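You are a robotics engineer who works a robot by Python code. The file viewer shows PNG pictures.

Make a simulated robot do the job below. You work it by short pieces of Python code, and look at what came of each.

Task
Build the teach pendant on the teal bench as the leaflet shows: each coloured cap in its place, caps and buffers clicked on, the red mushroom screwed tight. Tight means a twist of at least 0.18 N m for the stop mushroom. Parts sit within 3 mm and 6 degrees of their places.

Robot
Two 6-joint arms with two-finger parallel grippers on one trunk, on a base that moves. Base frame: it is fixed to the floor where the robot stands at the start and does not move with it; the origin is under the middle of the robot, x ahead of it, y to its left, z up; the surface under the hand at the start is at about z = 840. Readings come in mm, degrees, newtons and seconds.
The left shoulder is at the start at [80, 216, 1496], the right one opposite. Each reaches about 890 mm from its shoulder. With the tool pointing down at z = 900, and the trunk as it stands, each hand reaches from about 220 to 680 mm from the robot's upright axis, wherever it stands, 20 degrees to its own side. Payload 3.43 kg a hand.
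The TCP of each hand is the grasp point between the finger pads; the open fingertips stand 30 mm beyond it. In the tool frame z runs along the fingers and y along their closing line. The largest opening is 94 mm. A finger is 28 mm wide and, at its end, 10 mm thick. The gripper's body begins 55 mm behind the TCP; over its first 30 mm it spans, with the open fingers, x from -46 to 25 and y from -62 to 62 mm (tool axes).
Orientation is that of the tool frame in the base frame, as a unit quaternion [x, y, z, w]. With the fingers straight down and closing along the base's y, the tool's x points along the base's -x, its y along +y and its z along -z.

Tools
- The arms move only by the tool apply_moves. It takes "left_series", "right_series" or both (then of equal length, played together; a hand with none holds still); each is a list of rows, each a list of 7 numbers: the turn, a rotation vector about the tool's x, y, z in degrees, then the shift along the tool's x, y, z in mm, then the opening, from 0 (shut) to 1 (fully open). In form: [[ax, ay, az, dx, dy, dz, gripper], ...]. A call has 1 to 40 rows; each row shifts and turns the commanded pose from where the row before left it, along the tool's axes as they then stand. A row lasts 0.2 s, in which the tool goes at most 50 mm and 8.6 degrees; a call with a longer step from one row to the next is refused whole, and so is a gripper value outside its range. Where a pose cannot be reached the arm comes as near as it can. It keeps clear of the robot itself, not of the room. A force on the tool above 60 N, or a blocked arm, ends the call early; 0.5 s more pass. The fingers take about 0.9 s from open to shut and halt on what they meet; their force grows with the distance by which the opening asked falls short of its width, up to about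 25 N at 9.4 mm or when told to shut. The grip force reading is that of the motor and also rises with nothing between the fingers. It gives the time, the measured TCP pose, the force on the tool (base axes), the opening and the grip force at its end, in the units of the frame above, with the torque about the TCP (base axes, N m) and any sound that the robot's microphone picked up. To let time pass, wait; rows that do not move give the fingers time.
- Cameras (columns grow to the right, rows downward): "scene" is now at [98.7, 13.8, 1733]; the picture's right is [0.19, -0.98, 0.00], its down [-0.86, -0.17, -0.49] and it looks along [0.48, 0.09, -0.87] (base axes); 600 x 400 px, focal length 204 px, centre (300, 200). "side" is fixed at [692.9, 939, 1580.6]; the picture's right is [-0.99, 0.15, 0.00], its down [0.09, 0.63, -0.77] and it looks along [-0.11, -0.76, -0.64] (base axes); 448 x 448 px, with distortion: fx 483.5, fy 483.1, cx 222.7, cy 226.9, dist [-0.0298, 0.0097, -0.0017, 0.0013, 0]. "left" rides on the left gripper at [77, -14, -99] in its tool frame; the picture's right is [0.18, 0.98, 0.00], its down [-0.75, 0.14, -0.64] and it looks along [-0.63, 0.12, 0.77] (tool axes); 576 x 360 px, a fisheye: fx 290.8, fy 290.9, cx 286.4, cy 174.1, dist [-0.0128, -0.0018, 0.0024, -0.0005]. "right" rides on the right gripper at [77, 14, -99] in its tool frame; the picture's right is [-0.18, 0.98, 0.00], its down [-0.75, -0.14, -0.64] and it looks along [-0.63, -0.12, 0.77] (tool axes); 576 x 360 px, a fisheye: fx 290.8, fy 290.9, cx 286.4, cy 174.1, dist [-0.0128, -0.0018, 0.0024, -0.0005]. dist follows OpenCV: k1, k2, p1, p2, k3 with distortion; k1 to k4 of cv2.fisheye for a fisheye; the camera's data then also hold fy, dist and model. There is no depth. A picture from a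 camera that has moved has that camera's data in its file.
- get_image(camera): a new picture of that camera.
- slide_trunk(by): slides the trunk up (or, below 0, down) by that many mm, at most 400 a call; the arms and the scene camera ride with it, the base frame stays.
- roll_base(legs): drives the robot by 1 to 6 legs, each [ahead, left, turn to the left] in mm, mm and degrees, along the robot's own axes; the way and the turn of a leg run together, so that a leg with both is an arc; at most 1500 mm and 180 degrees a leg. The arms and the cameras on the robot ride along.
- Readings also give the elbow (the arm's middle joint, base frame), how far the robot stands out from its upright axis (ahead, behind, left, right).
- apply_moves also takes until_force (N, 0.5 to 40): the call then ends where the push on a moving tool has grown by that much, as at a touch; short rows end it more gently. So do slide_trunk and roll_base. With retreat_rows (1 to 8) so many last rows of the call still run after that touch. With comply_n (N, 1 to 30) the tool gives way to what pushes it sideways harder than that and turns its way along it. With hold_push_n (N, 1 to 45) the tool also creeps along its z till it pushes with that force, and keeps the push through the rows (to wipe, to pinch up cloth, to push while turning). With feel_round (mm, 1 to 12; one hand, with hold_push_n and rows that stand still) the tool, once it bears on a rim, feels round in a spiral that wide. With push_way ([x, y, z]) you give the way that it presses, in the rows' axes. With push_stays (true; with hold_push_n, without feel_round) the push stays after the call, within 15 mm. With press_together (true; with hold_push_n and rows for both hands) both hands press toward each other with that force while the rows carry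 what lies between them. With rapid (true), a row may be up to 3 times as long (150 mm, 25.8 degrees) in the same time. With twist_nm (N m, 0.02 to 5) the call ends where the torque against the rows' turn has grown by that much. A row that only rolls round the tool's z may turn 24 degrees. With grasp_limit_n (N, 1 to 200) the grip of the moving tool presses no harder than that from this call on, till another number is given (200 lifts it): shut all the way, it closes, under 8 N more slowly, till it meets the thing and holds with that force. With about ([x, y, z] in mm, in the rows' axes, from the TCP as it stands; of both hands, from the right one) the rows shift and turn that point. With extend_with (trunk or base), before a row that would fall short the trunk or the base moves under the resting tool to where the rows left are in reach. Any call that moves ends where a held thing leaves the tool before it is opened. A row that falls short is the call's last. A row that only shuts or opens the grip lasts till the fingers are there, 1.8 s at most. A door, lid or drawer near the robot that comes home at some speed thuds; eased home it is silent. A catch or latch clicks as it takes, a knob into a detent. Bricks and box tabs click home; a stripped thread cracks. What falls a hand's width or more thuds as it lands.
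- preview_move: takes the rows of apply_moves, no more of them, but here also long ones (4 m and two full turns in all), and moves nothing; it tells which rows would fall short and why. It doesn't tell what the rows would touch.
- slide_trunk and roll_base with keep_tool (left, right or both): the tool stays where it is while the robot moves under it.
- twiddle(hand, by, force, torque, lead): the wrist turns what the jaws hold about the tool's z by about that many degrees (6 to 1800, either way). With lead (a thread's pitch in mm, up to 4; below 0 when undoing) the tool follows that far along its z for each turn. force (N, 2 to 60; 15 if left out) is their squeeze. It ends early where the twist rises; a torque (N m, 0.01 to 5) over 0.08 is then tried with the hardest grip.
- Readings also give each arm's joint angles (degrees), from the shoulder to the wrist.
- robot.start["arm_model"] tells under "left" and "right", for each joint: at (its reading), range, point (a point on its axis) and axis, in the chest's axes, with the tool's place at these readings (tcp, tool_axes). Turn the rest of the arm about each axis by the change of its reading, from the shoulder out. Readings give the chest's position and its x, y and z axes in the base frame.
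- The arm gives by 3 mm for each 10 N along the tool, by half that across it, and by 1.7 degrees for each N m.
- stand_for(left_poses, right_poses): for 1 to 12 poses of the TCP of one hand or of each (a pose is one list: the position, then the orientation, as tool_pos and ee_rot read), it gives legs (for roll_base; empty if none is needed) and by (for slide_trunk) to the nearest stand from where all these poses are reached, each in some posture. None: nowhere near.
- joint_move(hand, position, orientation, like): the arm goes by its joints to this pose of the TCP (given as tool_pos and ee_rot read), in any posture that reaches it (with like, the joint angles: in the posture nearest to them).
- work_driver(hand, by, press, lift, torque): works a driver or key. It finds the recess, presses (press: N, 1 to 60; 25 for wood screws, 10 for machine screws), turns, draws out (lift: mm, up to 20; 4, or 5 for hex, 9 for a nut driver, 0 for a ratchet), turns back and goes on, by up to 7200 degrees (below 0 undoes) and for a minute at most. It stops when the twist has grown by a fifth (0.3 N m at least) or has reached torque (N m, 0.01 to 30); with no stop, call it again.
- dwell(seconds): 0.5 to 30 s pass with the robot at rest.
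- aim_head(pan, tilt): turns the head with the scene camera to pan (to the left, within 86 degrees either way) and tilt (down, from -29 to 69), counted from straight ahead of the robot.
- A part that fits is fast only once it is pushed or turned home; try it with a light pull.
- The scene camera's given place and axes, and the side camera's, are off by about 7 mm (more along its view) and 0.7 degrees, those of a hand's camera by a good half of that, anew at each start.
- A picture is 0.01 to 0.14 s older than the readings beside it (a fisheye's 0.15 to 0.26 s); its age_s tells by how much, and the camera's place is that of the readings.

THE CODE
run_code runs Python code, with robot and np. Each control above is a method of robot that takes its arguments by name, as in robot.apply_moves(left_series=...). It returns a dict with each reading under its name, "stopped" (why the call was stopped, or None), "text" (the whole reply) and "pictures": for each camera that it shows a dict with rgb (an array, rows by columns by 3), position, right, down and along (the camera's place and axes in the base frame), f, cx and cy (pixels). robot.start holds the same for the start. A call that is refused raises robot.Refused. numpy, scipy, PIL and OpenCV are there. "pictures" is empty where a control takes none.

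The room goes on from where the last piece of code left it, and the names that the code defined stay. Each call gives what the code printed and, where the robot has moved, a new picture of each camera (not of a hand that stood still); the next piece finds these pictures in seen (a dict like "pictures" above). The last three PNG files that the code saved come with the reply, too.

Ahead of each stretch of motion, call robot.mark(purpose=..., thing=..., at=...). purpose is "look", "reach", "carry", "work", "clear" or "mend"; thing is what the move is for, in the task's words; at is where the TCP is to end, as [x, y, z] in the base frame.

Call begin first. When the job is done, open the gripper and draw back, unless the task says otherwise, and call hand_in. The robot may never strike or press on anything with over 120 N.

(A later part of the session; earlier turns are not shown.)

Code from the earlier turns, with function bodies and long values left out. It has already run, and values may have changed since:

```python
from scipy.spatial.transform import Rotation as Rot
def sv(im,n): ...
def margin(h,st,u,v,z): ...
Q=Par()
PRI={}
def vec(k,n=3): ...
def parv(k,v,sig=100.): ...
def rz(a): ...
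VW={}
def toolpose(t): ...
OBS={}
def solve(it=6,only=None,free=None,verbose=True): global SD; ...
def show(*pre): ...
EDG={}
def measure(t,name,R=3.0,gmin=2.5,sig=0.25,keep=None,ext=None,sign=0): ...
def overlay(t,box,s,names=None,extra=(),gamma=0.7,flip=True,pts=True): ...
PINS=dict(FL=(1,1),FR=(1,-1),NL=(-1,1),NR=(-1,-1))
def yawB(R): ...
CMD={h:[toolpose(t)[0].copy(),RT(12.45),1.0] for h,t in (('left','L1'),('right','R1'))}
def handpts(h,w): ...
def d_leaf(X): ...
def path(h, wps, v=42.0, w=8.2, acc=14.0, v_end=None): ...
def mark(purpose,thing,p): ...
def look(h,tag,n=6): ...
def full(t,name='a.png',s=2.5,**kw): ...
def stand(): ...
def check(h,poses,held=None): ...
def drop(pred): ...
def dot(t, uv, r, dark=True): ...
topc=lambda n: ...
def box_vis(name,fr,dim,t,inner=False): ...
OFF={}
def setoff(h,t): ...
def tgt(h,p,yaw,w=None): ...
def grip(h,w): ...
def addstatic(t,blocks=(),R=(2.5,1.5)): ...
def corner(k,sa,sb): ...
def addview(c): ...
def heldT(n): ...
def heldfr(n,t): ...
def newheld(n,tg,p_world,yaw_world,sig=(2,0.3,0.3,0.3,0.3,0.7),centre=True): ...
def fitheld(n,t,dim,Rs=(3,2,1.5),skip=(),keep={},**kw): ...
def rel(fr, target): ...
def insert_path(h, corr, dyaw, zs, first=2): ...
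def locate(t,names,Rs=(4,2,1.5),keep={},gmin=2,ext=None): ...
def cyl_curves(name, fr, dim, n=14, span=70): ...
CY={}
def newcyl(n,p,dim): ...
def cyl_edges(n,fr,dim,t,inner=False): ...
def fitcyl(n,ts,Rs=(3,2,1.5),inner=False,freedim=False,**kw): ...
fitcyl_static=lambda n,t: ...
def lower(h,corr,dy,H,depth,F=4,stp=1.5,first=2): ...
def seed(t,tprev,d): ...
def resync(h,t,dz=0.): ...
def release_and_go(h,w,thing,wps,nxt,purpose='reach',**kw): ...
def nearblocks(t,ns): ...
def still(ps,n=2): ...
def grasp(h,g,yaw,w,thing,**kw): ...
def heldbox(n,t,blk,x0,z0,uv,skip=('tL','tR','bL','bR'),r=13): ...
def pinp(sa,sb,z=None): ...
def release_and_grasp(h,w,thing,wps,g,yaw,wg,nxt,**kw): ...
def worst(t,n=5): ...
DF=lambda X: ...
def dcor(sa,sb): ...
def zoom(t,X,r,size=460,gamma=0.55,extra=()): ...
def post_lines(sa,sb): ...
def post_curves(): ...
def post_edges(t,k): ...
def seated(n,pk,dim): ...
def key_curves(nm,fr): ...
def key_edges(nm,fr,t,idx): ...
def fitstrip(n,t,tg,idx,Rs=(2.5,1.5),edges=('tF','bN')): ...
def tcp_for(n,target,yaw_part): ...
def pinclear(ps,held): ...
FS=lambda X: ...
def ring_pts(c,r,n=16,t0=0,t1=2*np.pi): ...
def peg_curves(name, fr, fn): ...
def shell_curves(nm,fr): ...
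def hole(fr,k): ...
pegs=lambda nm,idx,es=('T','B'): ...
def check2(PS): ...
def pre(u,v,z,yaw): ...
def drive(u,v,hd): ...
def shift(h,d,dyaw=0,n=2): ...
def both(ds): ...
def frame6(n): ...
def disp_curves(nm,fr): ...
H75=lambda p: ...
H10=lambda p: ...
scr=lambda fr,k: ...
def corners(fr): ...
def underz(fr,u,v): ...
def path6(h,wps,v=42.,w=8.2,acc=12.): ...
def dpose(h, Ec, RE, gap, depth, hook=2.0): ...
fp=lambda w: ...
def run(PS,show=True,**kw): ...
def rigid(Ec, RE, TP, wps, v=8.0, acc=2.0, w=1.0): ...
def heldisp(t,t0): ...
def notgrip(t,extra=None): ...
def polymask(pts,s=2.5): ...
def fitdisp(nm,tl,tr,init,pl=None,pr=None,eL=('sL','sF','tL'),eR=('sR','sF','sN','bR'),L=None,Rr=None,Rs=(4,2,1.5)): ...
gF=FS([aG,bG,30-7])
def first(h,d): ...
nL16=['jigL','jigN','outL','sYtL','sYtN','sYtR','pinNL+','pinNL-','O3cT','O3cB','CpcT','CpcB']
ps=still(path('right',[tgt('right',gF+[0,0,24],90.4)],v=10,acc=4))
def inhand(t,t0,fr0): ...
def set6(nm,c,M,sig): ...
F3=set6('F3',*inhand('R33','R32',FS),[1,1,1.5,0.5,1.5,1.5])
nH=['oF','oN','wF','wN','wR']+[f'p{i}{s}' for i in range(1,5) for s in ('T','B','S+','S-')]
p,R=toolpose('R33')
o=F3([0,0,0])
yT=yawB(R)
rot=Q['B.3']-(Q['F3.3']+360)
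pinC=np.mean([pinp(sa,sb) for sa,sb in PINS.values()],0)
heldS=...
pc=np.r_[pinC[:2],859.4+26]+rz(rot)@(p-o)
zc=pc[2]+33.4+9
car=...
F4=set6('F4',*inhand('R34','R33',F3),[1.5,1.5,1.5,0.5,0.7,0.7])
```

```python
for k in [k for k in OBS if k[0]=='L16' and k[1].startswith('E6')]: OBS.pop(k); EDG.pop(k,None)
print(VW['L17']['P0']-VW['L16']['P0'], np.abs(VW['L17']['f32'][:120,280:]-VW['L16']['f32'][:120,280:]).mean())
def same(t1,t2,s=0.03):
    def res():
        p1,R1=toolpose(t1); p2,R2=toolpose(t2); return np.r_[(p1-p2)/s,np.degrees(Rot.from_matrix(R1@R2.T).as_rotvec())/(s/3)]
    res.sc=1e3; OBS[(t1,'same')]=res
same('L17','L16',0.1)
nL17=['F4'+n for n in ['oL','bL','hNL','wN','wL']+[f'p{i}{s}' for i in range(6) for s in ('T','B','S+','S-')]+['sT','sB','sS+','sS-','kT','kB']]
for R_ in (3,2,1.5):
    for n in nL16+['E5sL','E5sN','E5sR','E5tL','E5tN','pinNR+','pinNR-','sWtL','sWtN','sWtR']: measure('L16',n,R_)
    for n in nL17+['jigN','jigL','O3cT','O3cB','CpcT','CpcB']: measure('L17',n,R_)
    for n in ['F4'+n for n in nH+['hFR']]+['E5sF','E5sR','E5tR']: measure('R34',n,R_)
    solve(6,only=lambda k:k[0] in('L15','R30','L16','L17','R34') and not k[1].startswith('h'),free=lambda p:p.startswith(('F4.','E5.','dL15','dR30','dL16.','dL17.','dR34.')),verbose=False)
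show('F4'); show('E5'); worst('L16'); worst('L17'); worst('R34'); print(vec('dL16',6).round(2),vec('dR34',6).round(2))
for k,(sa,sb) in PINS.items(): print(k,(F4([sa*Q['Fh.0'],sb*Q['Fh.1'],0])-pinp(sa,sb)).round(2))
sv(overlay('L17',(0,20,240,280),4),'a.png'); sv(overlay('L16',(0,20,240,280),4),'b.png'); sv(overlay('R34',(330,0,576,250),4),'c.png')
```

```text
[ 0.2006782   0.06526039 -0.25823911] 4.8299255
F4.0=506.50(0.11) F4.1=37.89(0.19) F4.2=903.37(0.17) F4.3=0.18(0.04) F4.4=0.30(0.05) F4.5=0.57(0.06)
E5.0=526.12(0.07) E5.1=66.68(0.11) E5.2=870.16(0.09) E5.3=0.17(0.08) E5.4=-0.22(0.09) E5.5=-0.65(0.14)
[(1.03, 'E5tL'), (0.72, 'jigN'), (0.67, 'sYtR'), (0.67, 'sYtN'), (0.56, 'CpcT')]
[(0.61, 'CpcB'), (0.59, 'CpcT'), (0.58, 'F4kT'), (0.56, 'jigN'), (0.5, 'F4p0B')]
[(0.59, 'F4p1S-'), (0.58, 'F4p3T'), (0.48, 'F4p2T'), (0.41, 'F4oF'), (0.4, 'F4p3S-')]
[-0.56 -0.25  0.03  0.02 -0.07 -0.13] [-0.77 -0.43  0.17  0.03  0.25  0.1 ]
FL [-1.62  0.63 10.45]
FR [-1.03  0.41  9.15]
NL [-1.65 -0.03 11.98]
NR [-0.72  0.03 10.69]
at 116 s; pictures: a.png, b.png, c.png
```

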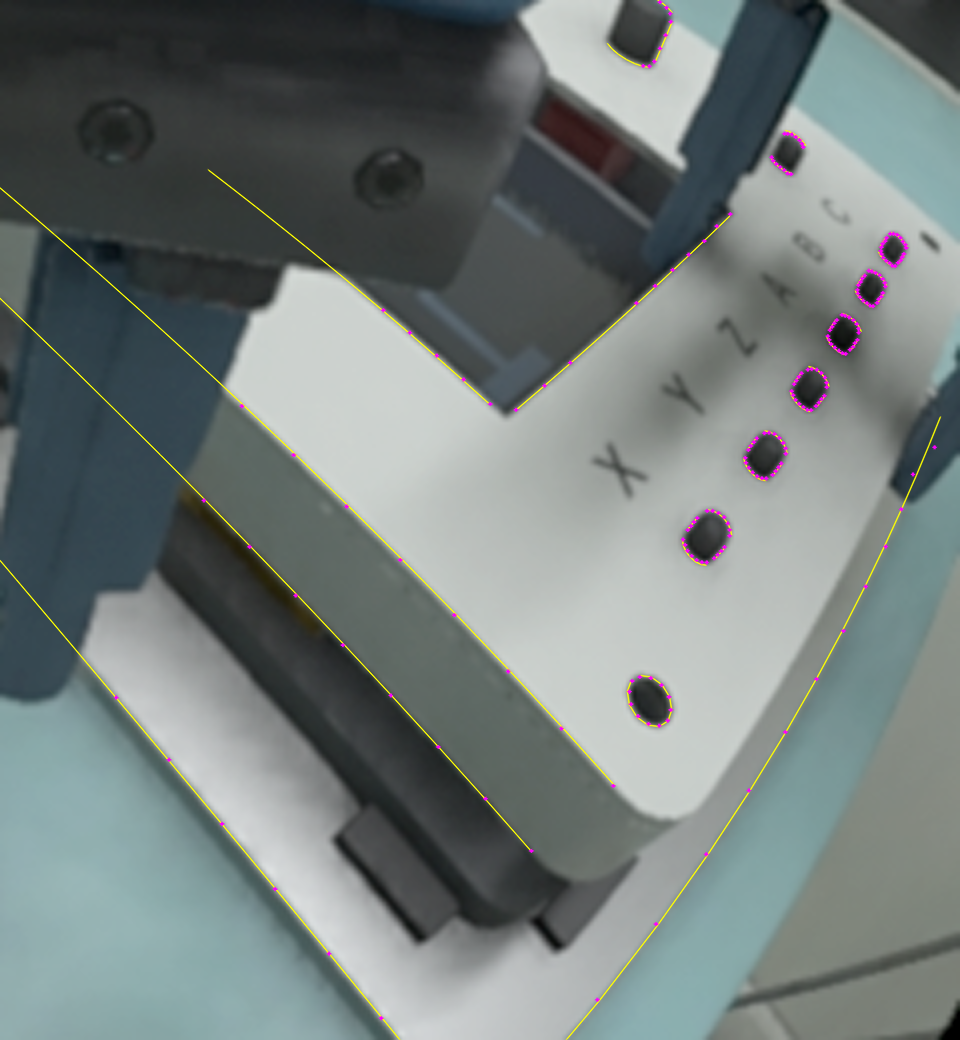

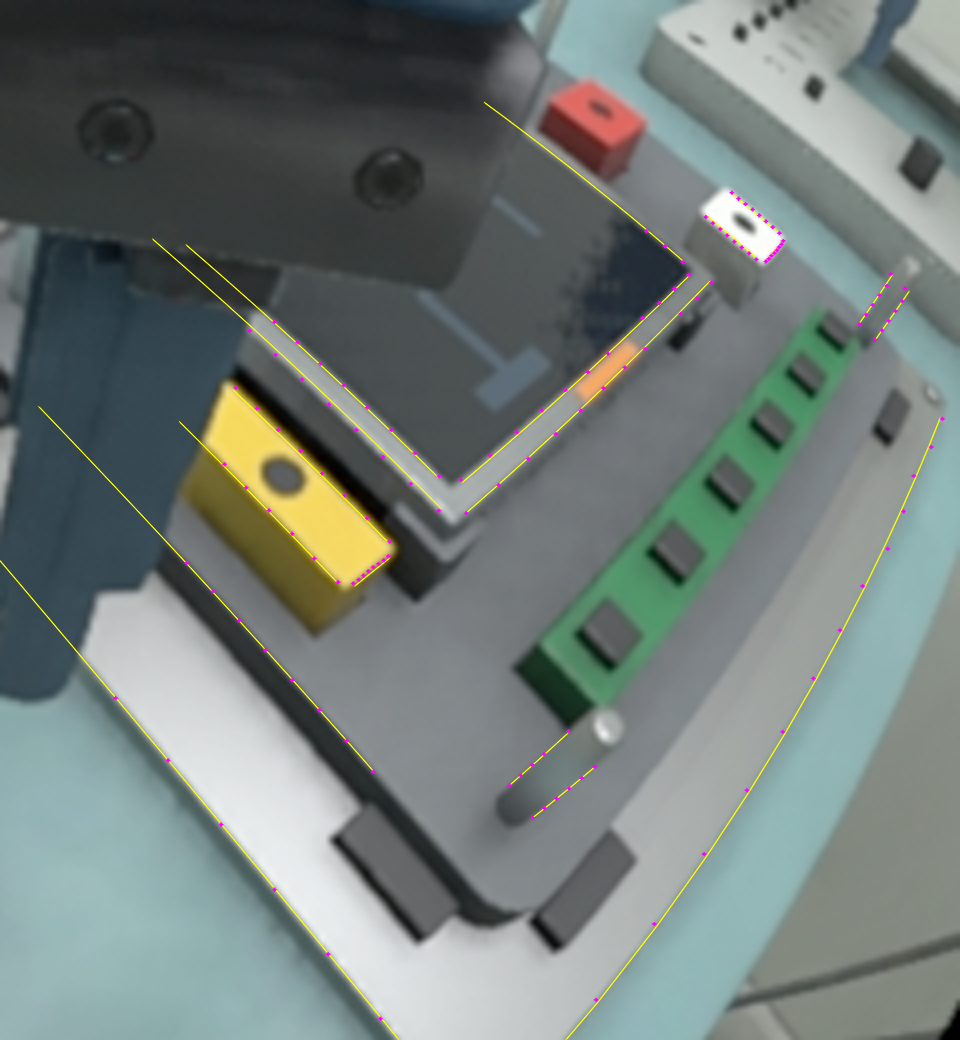

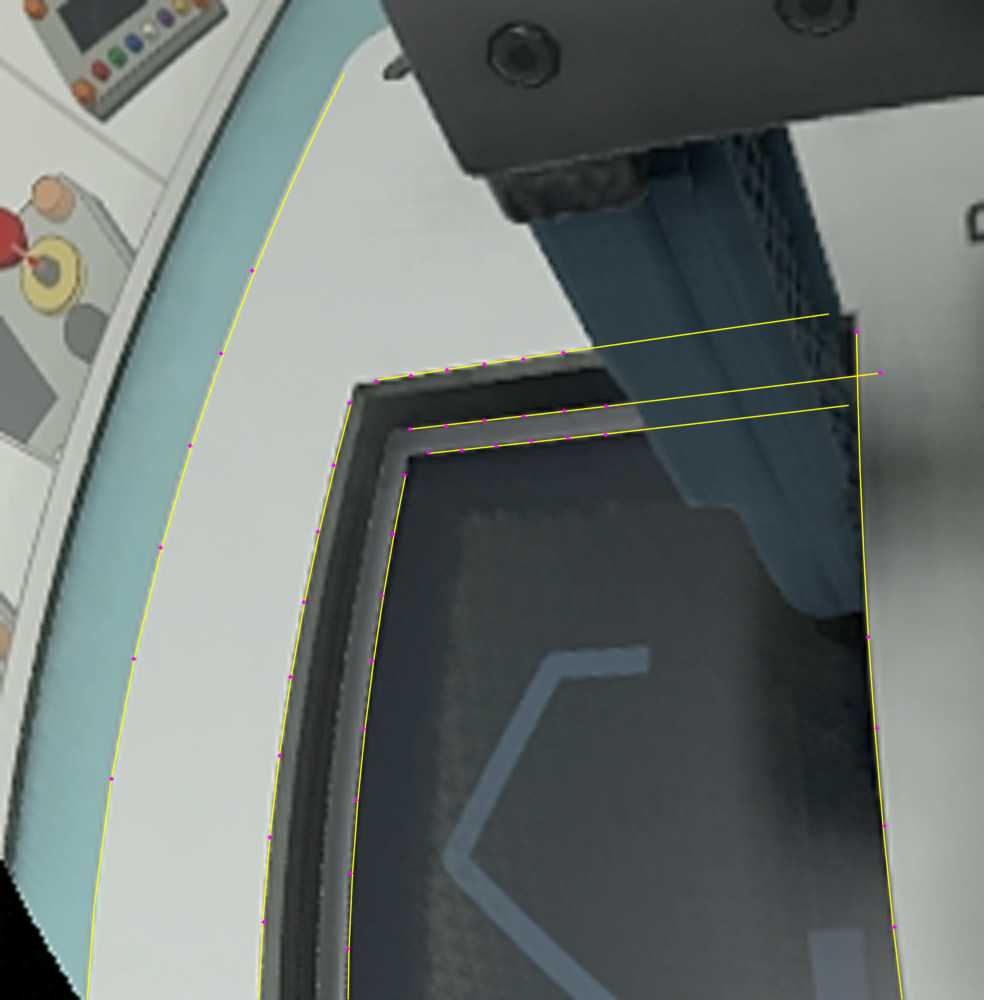

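```python
def rep():
    show('F4'); show('E5'); print('  ',[(k,(F4([sa*Q['Fh.0'],sb*Q['Fh.1'],0])-pinp(sa,sb)).round(2).tolist()) for k,(sa,sb) in PINS.items()]); print('  ',vec('dL16',6).round(2),vec('dR34',6).round(2))
PRI['E5.4']=(0,0.03); PRI['E5.5']=(0,0.03)
OBS.pop(('L16','E5tL'),None); OBS.pop(('L16','E5tN'),None)
fr_=lambda p:p.startswith(('F4.','E5.','dL15','dR30','dL16.','dL17.','dR34.'))
solve(6,only=lambda k:k[0] in('L15','R30','L16','L17','R34') and not k[1].startswith('h'),free=fr_); rep()
keepQ={p:Q[p] for p in list(Q) if fr_(p)}
print('right camera only'); solve(6,only=lambda k:k[0] in('R30','R34','L15') and not k[1].startswith('h'),free=fr_); rep()
print('left camera only'); solve(6,only=lambda k:k[0] in('L16','L17','L15','R30') and not k[1].startswith('h'),free=fr_); rep()
for p in keepQ: Q[p]=keepQ[p]
print(inhand('R34','R33',F3)[0]); show('Fh'); print([pinp(sa,sb).round(2) for sa,sb in PINS.values()])
```

```text
cost 330.9 n 42 last step 0.01
F4.0=506.49(0.11) F4.1=38.11(0.17) F4.2=903.36(0.17) F4.3=0.18(0.04) F4.4=0.35(0.05) F4.5=0.61(0.06)
E5.0=526.22(0.08) E5.1=66.82(0.08) E5.2=870.25(0.09) E5.3=0.15(0.09) E5.4=-0.01(0.03) E5.5=-0.02(0.03)
   [('FL', [-1.64, 0.85, 10.49]), ('FR', [-1.03, 0.63, 8.99]), ('NL', [-1.66, 0.18, 12.11]), ('NR', [-0.72, 0.25, 10.61])]
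   [-0.56 -0.26  0.02  0.02 -0.07 -0.13] [-0.76 -0.22  0.16  0.06  0.28  0.12]
right camera only
cost 132.4 n 30 last step 0.006
F4.0=506.14(0.42) F4.1=37.97(0.42) F4.2=902.53(0.54) F4.3=0.14(0.07) F4.4=0.07(0.11) F4.5=0.17(0.09)
E5.0=526.03(0.09) E5.1=66.84(0.09) E5.2=870.21(0.11) E5.3=0.27(0.10) E5.4=-0.00(0.03) E5.5=-0.00(0.03)
   [('FL', [-1.89, 0.65, 9.64]), ('FR', [-1.47, 0.43, 9.34]), ('NL', [-1.92, 0.1, 10.1]), ('NR', [-1.17, 0.17, 9.8])]
   [-0.56 -0.26  0.02  0.02 -0.07 -0.13] [-1.17 -0.16 -0.75 -0.01  0.04  0.03]
left camera only
cost 244.6 n 36 last step 0.01
F4.0=506.87(0.13) F4.1=38.39(0.28) F4.2=903.89(0.25) F4.3=0.23(0.04) F4.4=0.33(0.07) F4.5=0.77(0.09)
E5.0=526.10(0.08) E5.1=66.88(0.08) E5.2=870.13(0.09) E5.3=0.25(0.10) E5.4=0.01(0.03) E5.5=-0.00(0.03)
   [('FL', [-1.35, 1.19, 10.75]), ('FR', [-0.56, 0.97, 9.35]), ('NL', [-1.37, 0.4, 12.81]), ('NR', [-0.25, 0.47, 11.42])]
   [-0.45 -0.16  0.06  0.01  0.   -0.13] [-1.17 -0.16 -0.75 -0.01  0.04  0.03]
[506.41570919  37.87465521 903.12411928]
Fh.0=76.71(0.11) Fh.1=122.14(0.19) Fh.2=4.64(0.05)
[array([584.44, 159.64, 892.81]), array([584.61, -84.41, 892.81]), array([431.07, 159.82, 892.81]), array([430.9 , -84.51, 892.81])]
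at 116 s; pictures: none, as the robot has not moved
```

```python
zs=[1.2,2.8,4.4,6,7.6,9.5,11.5,13.5,15,16.2,17.2,18.2]
ps=insert_path('right',[1.3,-0.3],-0.12,zs,first=2)
mark('carry','front shell',pc)
r=run({'right':ps},until_force=4)
print([l for l in r['text'].split('\n') if 'sound' in l or 'heard' in l])
look('right','R35'); look('left','L18')
F5=set6('F5',*inhand('R35','R34',F4),[1.5,1.5,1.5,0.5,0.7,0.7]); shell_curves('F5',F5); show('F5')
for i in range(6): Q[f'dL18.{i}']=Q[f'dL16.{i}']
same('L18','L16',0.1)
for R_ in (3,2,1.5):
    for n in ['F5'+n[2:] for n in nL17]+['jigN','jigL','O3cT','O3cB','CpcT','CpcB']: measure('L18',n,R_)
    for n in ['F5'+n for n in nH]+['E5sF','E5sR']: measure('R35',n,R_)
    solve(6,only=lambda k:k[0] in('L18','R35'),free=lambda p:p.startswith(('F5.','dL18.','dR35.')),verbose=False)
show('F5'); worst('L18'); worst('R35')
sv(overlay('L18',(0,20,240,280),4),'a.png'); full('R35','b.png')
```

```text
stopped: stopped in row 12 (right hand): the force on the tool changed by as much as was asked; the commanded pose now lies on the row's line, as far along as the tool got | t 119.3
right uvz [448.8  29.8 910.6] yaw -89.68 zax [-0.01 -0.16] F [-0.4 -0.4 -1.7] T [-0.    0.11 -0.08] w 70.8 gf 24.9 q [-35.3, -21.1, 0.0, 120.7, -0.2, -99.6, 122.5]
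[]
F5.0=508.50(0.00) F5.1=37.67(0.00) F5.2=887.93(0.00) F5.3=0.05(0.00) F5.4=0.32(0.00) F5.5=0.34(0.00)
F5.0=508.27(0.10) F5.1=37.43(0.16) F5.2=888.22(0.15) F5.3=0.12(0.04) F5.4=-0.03(0.05) F5.5=0.09(0.06)
[(0.61, 'CpcT'), (0.53, 'F5wL'), (0.51, 'F5kT'), (0.46, 'jigN'), (0.42, 'F5p2T')]
[(0.61, 'F5p1S-'), (0.57, 'F5wR'), (0.57, 'F5oN'), (0.43, 'F5p3T'), (0.36, 'F5p3S-')]
at 119 s; pictures: scene, right, side, a.png, b.png
```

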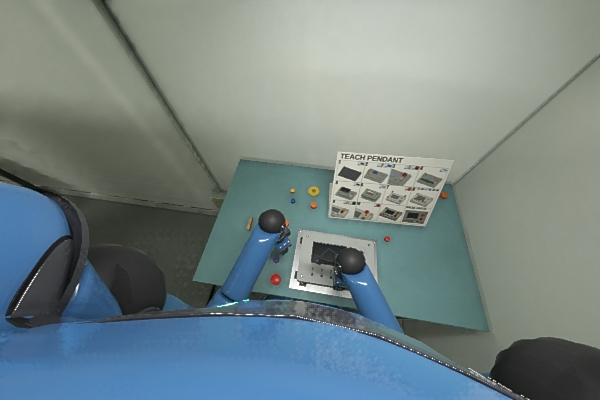

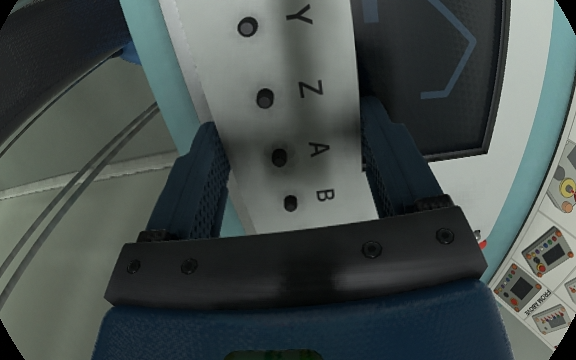

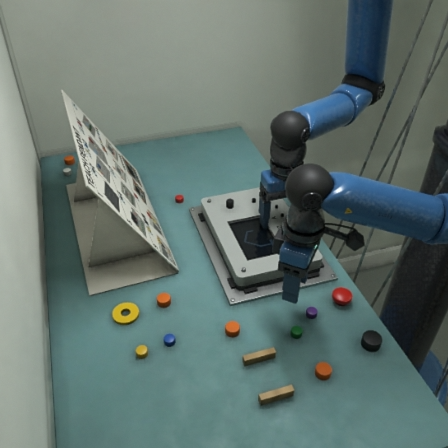

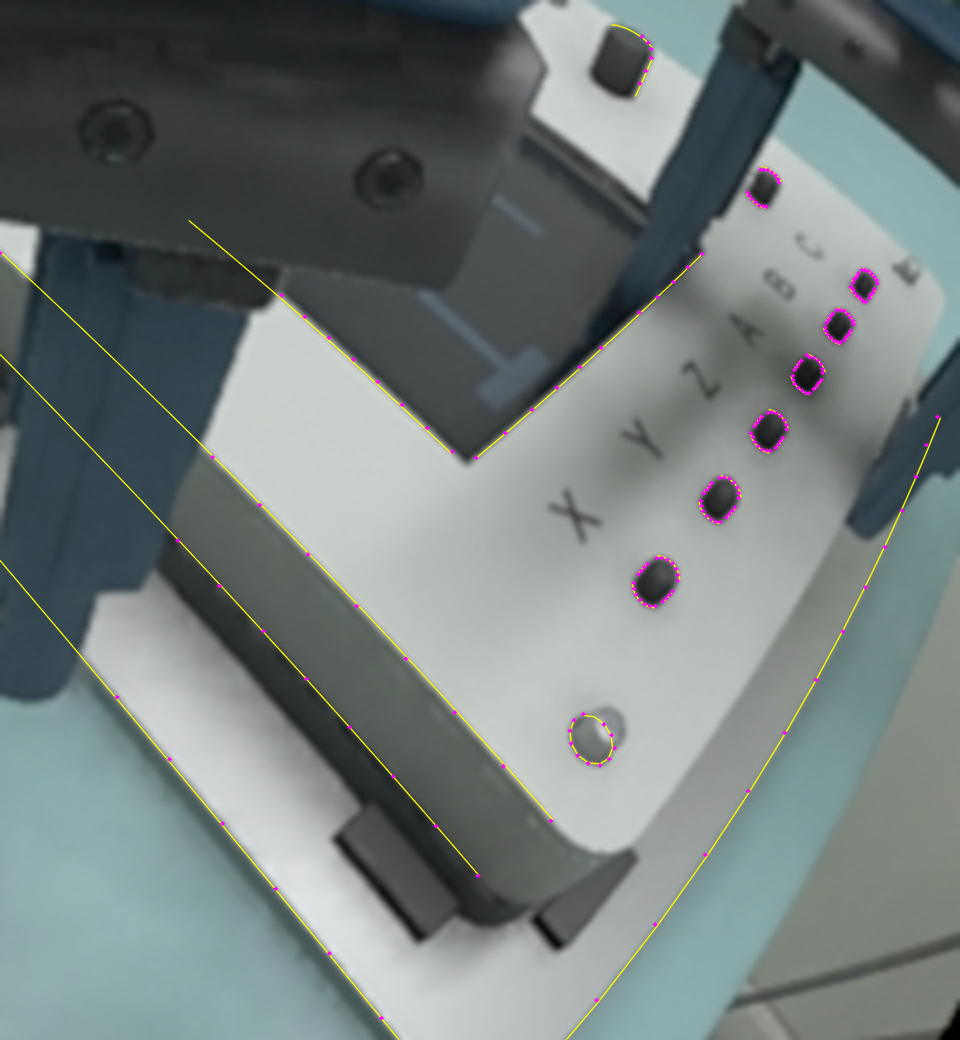

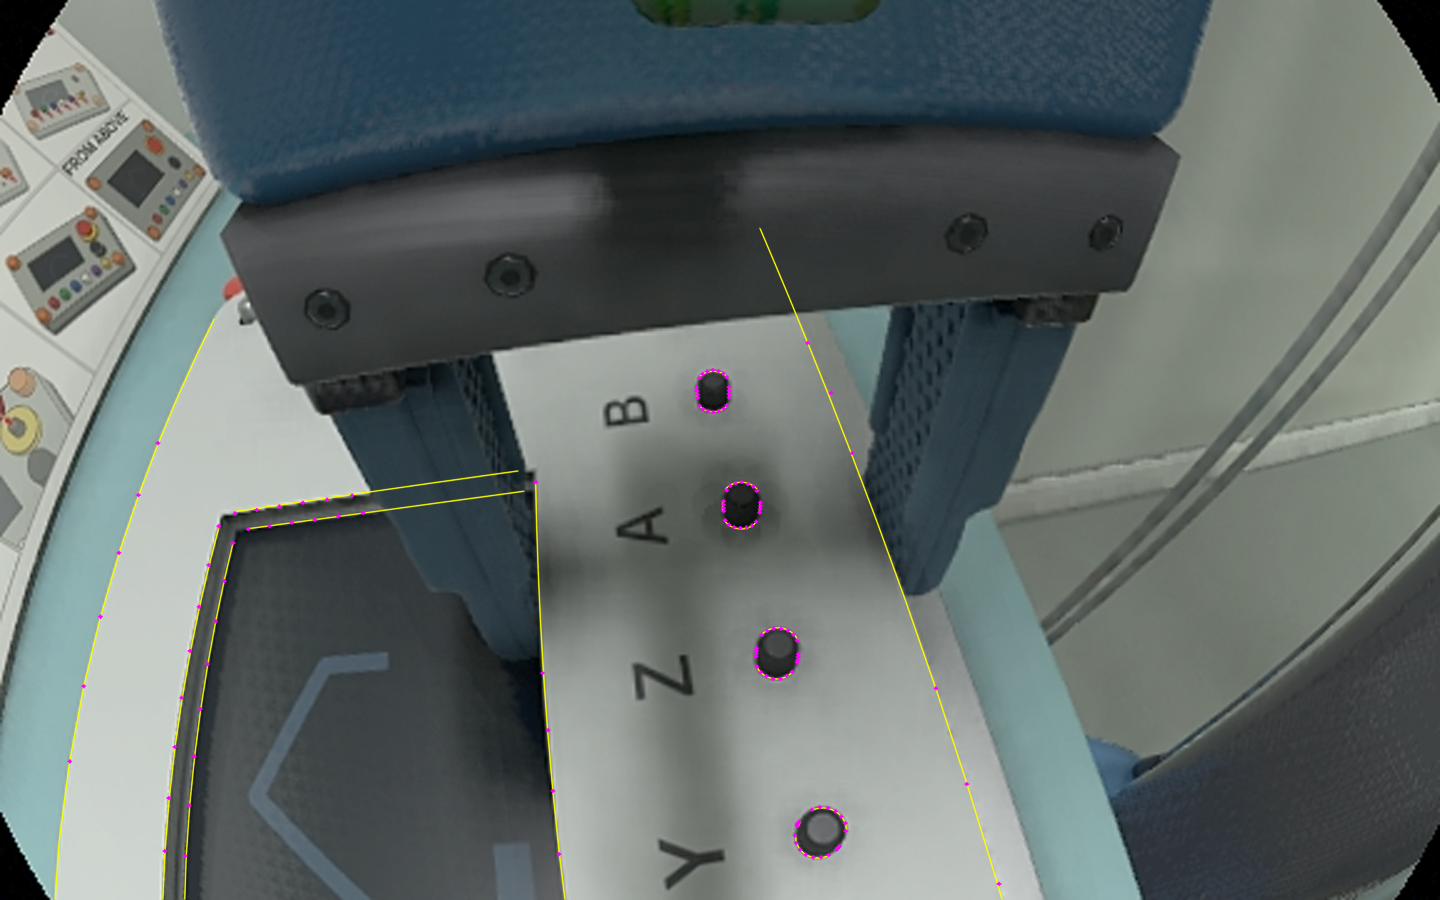

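```python
mark('clear','front shell',CMD['right'][0])
r=run({'right':[grip('right',79)]})
print([l for l in r['text'].split('\n') if 'sound' in l or 'heard' in l])
look('right','R36'); look('left','L19')
parv('G',[508,37.6,885.4,0.06,0,0],[1,1,1.5,0.3,0.5,0.5]); GS=frame6('G'); shell_curves('G',GS)
for i in range(6): Q[f'dL19.{i}']=Q[f'dL16.{i}']; Q[f'dR36.{i}']=Q[f'dR35.{i}']
same('L19','L16',0.1)
for R_ in (3,2,1.5):
    for n in ['G'+n[2:] for n in nL17 if n!='F4hNL']+['jigN','jigL','O3cT','O3cB','CpcT','CpcB']: measure('L19',n,R_)
    for n in ['G'+n for n in nH]+['E5sF','E5sR','jigN']: measure('R36',n,R_)
    solve(6,only=lambda k:k[0] in('L19','R36'),free=lambda p:p.startswith(('G.','dL19.','dR36.')),verbose=False)
show('G'); worst('L19'); worst('R36')
sv(overlay('L19',(0,20,240,280),4),'a.png'); full('R36','b.png')
```

```text
stopped: None | t 120.4
right uvz [449.1  28.1 910.8] yaw -89.68 zax [ 0.15 -0.17] F [-0.3 -0.1  1. ] T [ 0.    0.   -0.02] w 79.0 gf 0.1 q [-35.1, -21.2, 0.0, 120.7, -0.2, -99.5, 122.3]
{'left_mean force': [-0.04, -0.18, 0.02], 'right_mean force': [-0.3, 0.02, -0.18]}
[]
G.0=508.48(0.08) G.1=36.97(0.15) G.2=885.69(0.13) G.3=0.13(0.03) G.4=0.08(0.05) G.5=0.01(0.06)
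[(0.73, 'GbL'), (0.57, 'CpcT'), (0.48, 'GwL'), (0.47, 'jigN'), (0.47, 'Gp4T')]
[(0.44, 'Gp3T'), (0.43, 'GwR'), (0.38, 'GoN'), (0.35, 'Gp1S-'), (0.32, 'Gp2S+')]
at 120 s; pictures: scene, right, side, a.png, b.png
```

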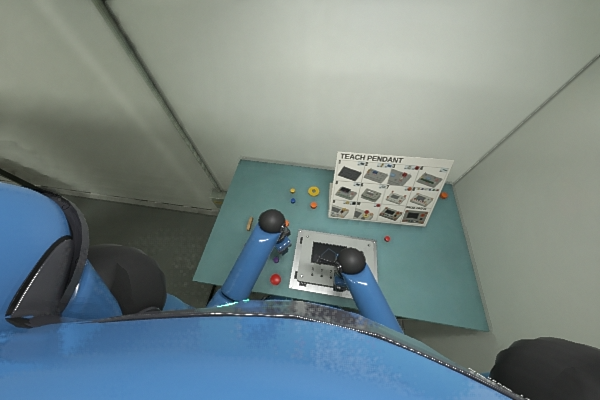

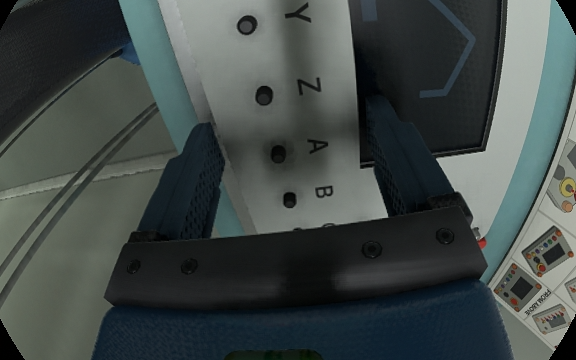

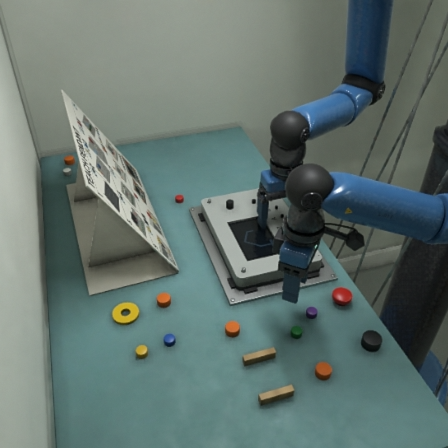

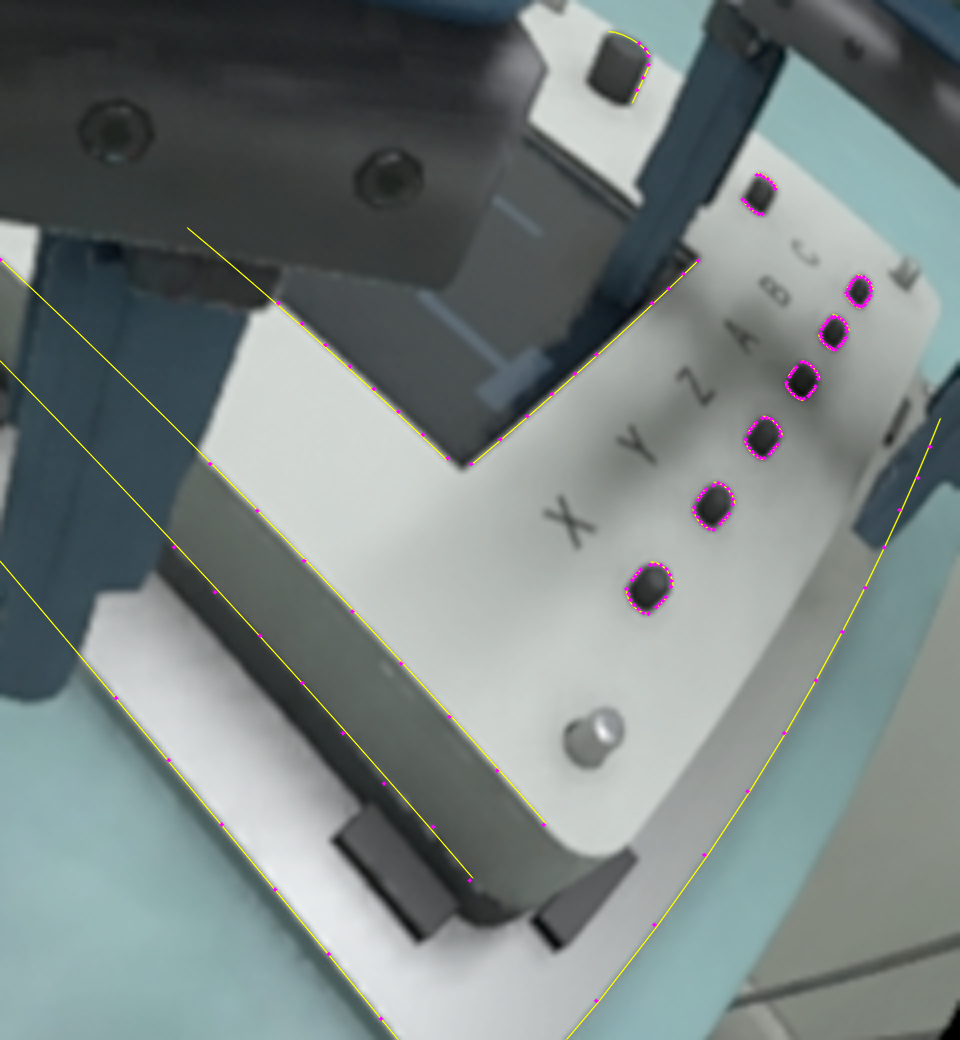

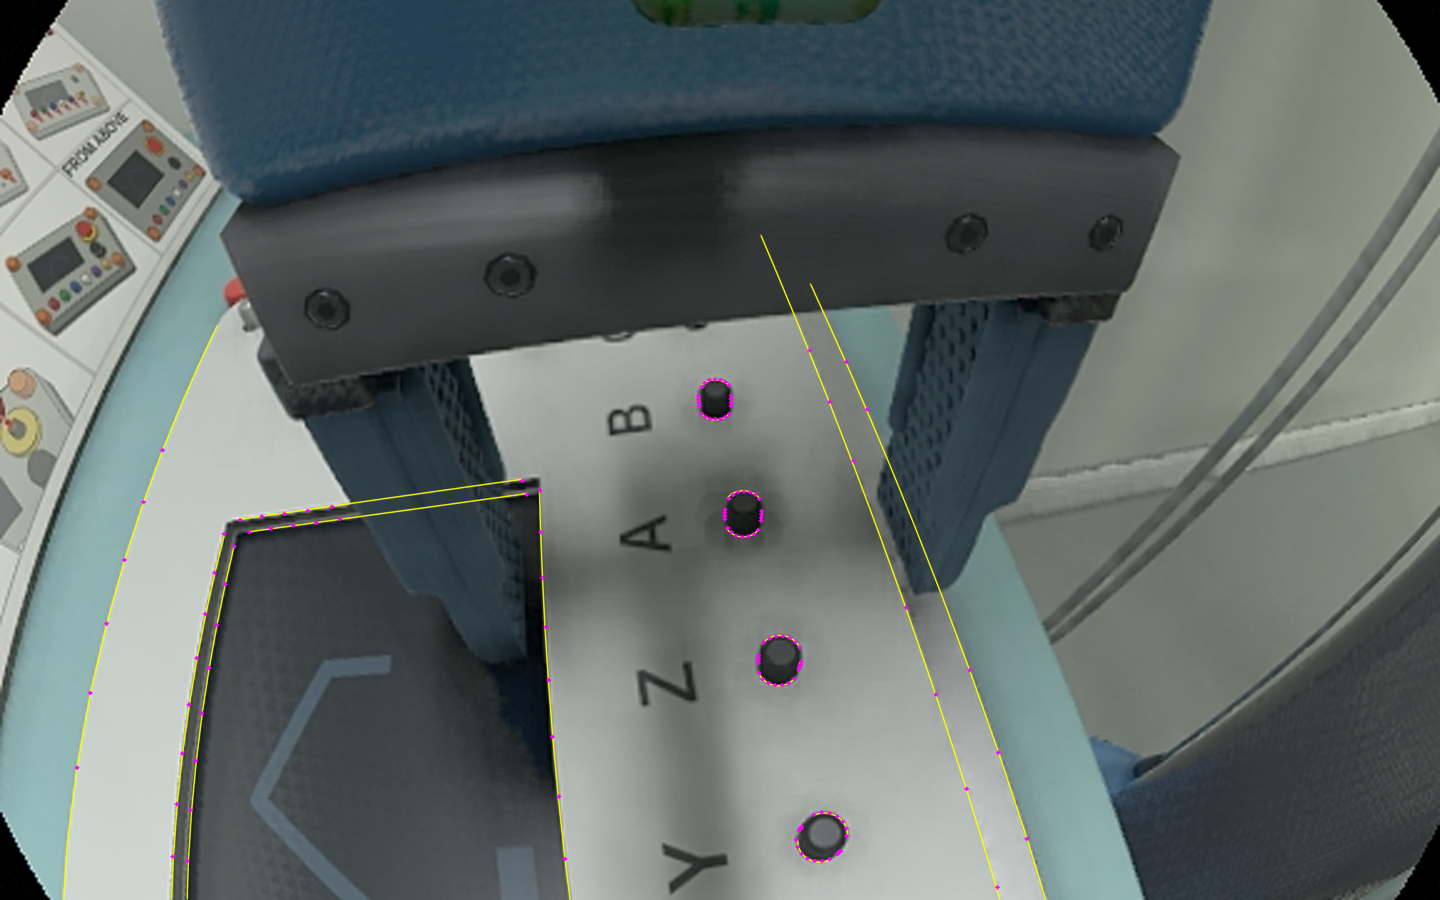

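```python
print(CY); 
for n in CY: show(n)
print([k for k in Q if k.startswith(('cap','buf','Cd','Od','tab','zt'))])
```

```text
{'Cw': (<function newcyl.<locals>.<lambda>.<locals>.<lambda> at 0x7fd4857445e0>, 'capd'), 'O4': (<function newcyl.<locals>.<lambda>.<locals>.<lambda> at 0x7fd4857449a0>, 'bufd'), 'Cr': (<function newcyl.<locals>.<lambda>.<locals>.<lambda> at 0x7fd4859d4ea0>, 'capd'), 'Cy': (<function newcyl.<locals>.<lambda>.<locals>.<lambda> at 0x7fd485683ce0>, 'capd'), 'Cb': (<function newcyl.<locals>.<lambda>.<locals>.<lambda> at 0x7fd485618040>, 'capd'), 'Cg': (<function newcyl.<locals>.<lambda>.<locals>.<lambda> at 0x7fd4856184a0>, 'capd'), 'Cp': (<function newcyl.<locals>.<lambda>.<locals>.<lambda> at 0x7fd485618900>, 'capd'), 'O1': (<function newcyl.<locals>.<lambda>.<locals>.<lambda> at 0x7fd485618d60>, 'bufd'), 'O2': (<function newcyl.<locals>.<lambda>.<locals>.<lambda> at 0x7fd4856191c0>, 'bufd'), 'O3': (<function newcyl.<locals>.<lambda>.<locals>.<lambda> at 0x7fd485619620>, 'bufd'), 'Kn': (<function newcyl.<locals>.<lambda>.<locals>.<lambda> at 0x7fd485643240>, 'knd'), 'Rg': (<function newcyl.<locals>.<lambda>.<locals>.<lambda> at 0x7fd485643ec0>, 'rgd')}
Cw.0=906.66(0.83) Cw.1=-388.31(0.91)
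O4.0=896.50(0.82) O4.1=-445.88(0.91)
Cr.0=639.94(0.30) Cr.1=-172.82(0.28)
Cy.0=815.60(0.32) Cy.1=261.86(0.29)
Cb.0=761.56(0.29) Cb.1=250.87(0.27)
Cg.0=529.66(0.26) Cg.1=306.40(0.27)
Cp.0=481.92(0.26) Cp.1=270.33(0.26)
O1.0=750.72(0.29) O1.1=152.78(0.26)
O2.0=640.80(0.25) O2.1=263.10(0.24)
O3.0=520.70(0.30) O3.1=398.24(0.32)
Kn.0=407.54(0.34) Kn.1=367.99(0.33)
Rg.0=829.50(0.41) Rg.1=161.76(0.36)
['capd.0', 'capd.1', 'bufd.0', 'bufd.1']
at 120 s; pictures: none, as the robot has not moved
```

```python
show('bufd'); show('capd'); print(Q['tz'])
setoff('left','L19'); resync('right','R36'); print(OFF)
def cpos(n,dz): return np.array([Q[n+'.0'],Q[n+'.1'],Q['tz']+30+dz])
g=cpos('O3',3.2)
psL=path('left',[tgt('left',[g[0],g[1]-35,915],-44,44),tgt('left',g+[0,0,20],-45,44),tgt('left',g,-45,44)],v=30,acc=7)
p=CMD['right'][0]
psR=path('right',[(p[0],p[1],p[2]+14,-89.7,79),(p[0]-1,p[1]-30,p[2]+32,-89.7,76),(436,-190,945,-90,50),(428,-330,935,-90,44)],v=44,acc=9)
n=max(len(psL),len(psR)); print(len(psL),len(psR))
psL=psL+[psL[-1]]*0; c=(psL[-1][0],psL[-1][1],0.0)
PS={'left':psL+[c]*max(2,len(psR)-len(psL)),'right':psR}
print(check2(PS),check('left',PS['left']),check('right',PS['right']))
print(np.array([p for p,R,g_ in psR]).round(0)); print(np.array([p for p,R,g_ in psL]).round(0))
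```

```text
bufd.0=13.69(0.03) bufd.1=14.79(0.09)
capd.0=10.76(0.02) capd.1=11.76(0.07)
839.678470732296
{'right': array([0., 0., 0., 0.]), 'left': array([-2.23933497,  0.06747281,  0.80861533, -0.04742874])}
10 13
62 {'leaf': 255, 'wallR': 697, 'wallF': 386, 'other': 61, 'tipz': 842, 'arm': 44} {'leaf': 212, 'wallR': 134, 'wallF': 473, 'other': 57, 'tipz': 890, 'arm': -29}
[[ 450.   29.  920.]
 [ 449.   22.  935.]
 [ 449.   -2.  943.]
 [ 447.  -36.  944.]
 [ 444.  -78.  945.]
 [ 441. -119.  945.]
 [ 438. -161.  945.]
 [ 435. -203.  945.]
 [ 433. -245.  943.]
 [ 431. -279.  940.]
 [ 429. -304.  938.]
 [ 428. -321.  936.]
 [ 428. -330.  935.]]
[[520. 262. 938.]
 [521. 274. 937.]
 [521. 292. 935.]
 [522. 316. 930.]
 [523. 341. 922.]
 [523. 365. 913.]
 [523. 388. 904.]
 [523. 398. 890.]
 [523. 398. 878.]
 [523. 398. 872.]]
at 120 s; pictures: none, as the robot has not moved
```

```python
psR=path('right',[(p[0],p[1],p[2]+14,-89.7,79),(p[0]+3,p[1]-30,p[2]+31,-89.7,76),(478,-150,942,-90,55),(474,-280,938,-90,44),(432,-375,932,-90,44)],v=46,acc=10)
PS={'left':psL+[c]*max(2,len(psR)-len(psL)),'right':psR}
print(len(psR),check2(PS),check('right',PS['right']))
mark('reach','orange buffer',g)
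r=run(PS)
look('left','L20')
def heldcyl(n,t,dim,x0,z0):
    # held round part: bottom centre in tool axes and two tilts
    if n+'.0' not in Q: parv(n,[x0,0,z0,0,0,0],[2.0,0.25,1.0,1e-3,0.5,0.5])
    fr=heldfr(n,t); cyl_curves(n+t,fr,dim,span=55); return fr
p_,R_=toolpose('L20'); q=R_.T@(cpos('O3',-30)-p_); print(q)
fr=heldcyl('hO3','L20','bufd',q[0],q[2])
full('L20','a.png',names=['hO3L20cT','hO3L20cB','hO3L20cI','KncT','KncB','CgcT','CgcB','CpcT','CpcB','O2cT','O2cB','jigL','jigN'])
```

```text
14 62 {'leaf': 210, 'wallR': 89, 'wallF': 445, 'other': 57, 'tipz': 891, 'arm': 25}
stopped: None | t 124.4
left uvz [521.6 399.5 871.3] yaw -44.88 zax [-0.16 -0.56] F [ 0.4  0.3 -0.2] T [-0.03  0.    0.01] w 26.5 gf 25.2 q [16.6, -17.0, 0.0, 110.5, 0.4, -93.7, -59.0]
right uvz [ 432.7 -373.3  931.2] yaw -89.84 zax [0. 0.] F [-0.3 -1.  -0.1] T [-0.03 -0.07 -0.01] w 43.9 gf 0.2 q [56.2, -3.6, 0.0, 109.1, 0.0, -105.4, 31.1]
[-0.32949726 -0.30275357 31.57293603]
at 124 s; pictures: scene, right, left, side, a.png
```

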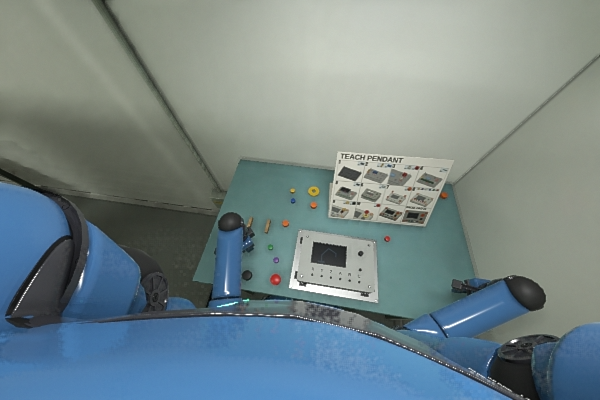

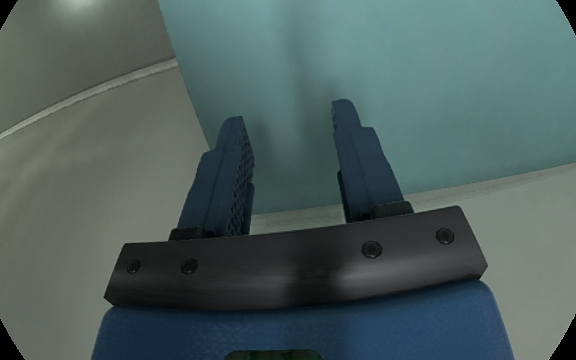

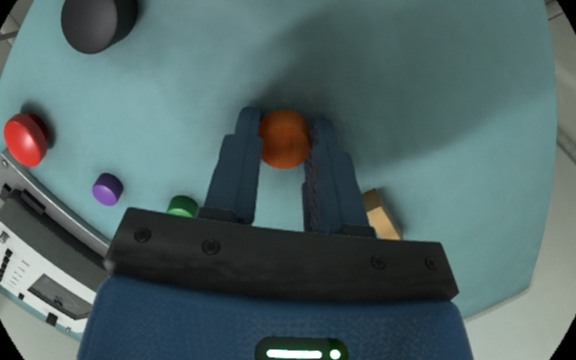

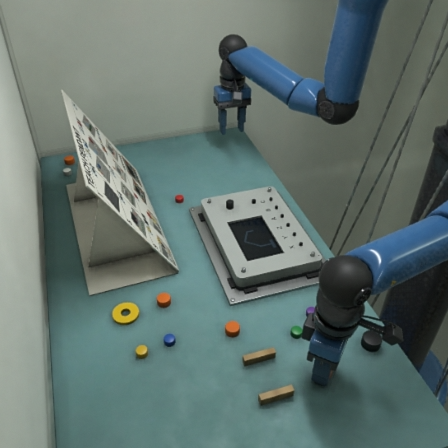

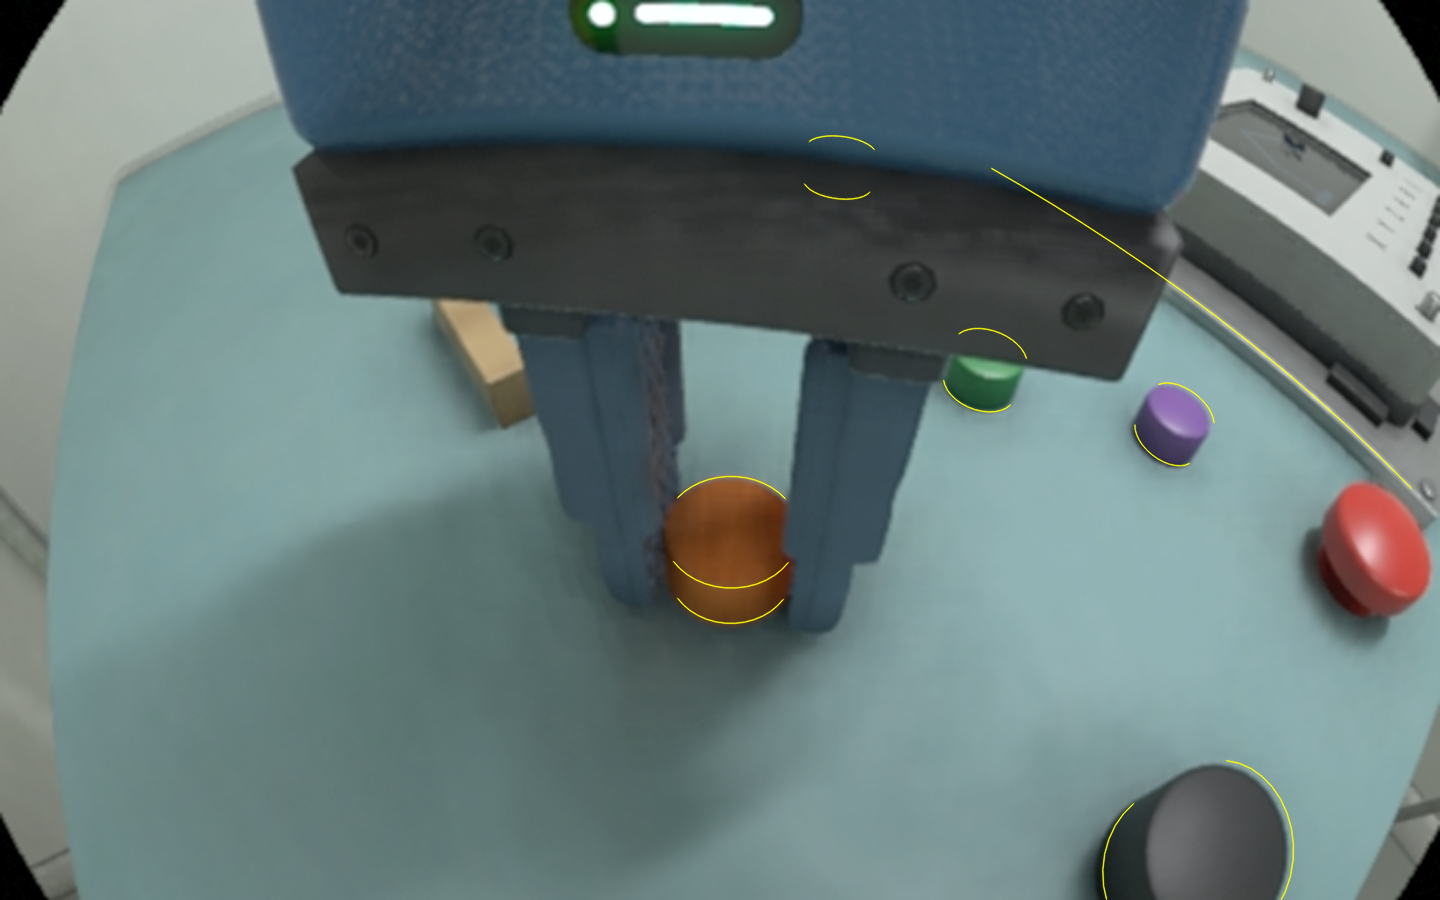

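```python
def ontable(n,t,s=0.15):
    def res():
        fr=heldfr(n,t); o=fr([0,0,0]); up=fr([0,0,1])-o; return np.r_[(o[2]-Q['tz'])/s,np.degrees(up[:2])/0.3]
    res.sc=1e3; OBS[(t,n+'tab')]=res
def fitgrasp(n,t,dim,src,edges,Rs=(4,2,1.5)):
    locate(t,edges,Rs=Rs)
    p_,R_=toolpose(t); q=R_.T@(cpos(src,-30)-p_); fr=heldcyl(n,t,dim,q[0],q[2]); ontable(n,t)
    for Rr in (3,2,1.5):
        for e in ('cT','cB'): measure(t,n+t+e,Rr)
        solve(5,only=lambda k:k[0]==t,free=lambda p:p.startswith((n+'.','d'+t+'.')),verbose=False)
    show(n); worst(t); print('tool',toolpose(t)[0].round(2),vec('d'+t,6).round(2),'off',setoff(VW[t]['hand'],t).round(2)); full(t,'a.png')
for i in range(6): Q.pop(f'hO3.{i}')
fitgrasp('hO3','L20','bufd','O3',['KncT','KncB','CgcB','CpcT','CpcB','jigL'])
```

```text
hO3.0=0.15(0.17) hO3.1=0.09(0.12) hO3.2=31.72(0.24) hO3.3=-0.00(0.00) hO3.4=0.42(0.26) hO3.5=0.22(0.26)
[(0.91, 'CgcB'), (0.26, 'CpcT'), (0.23, 'KncB'), (0.22, 'KncT'), (0.2, 'jigL')]
tool [520.02 397.63 871.41] [-0.74 -1.37  0.16 -0.06  0.04  0.04] off [-2.92 -0.54 -0.66  0.1 ]
at 124 s; pictures: a.png
```

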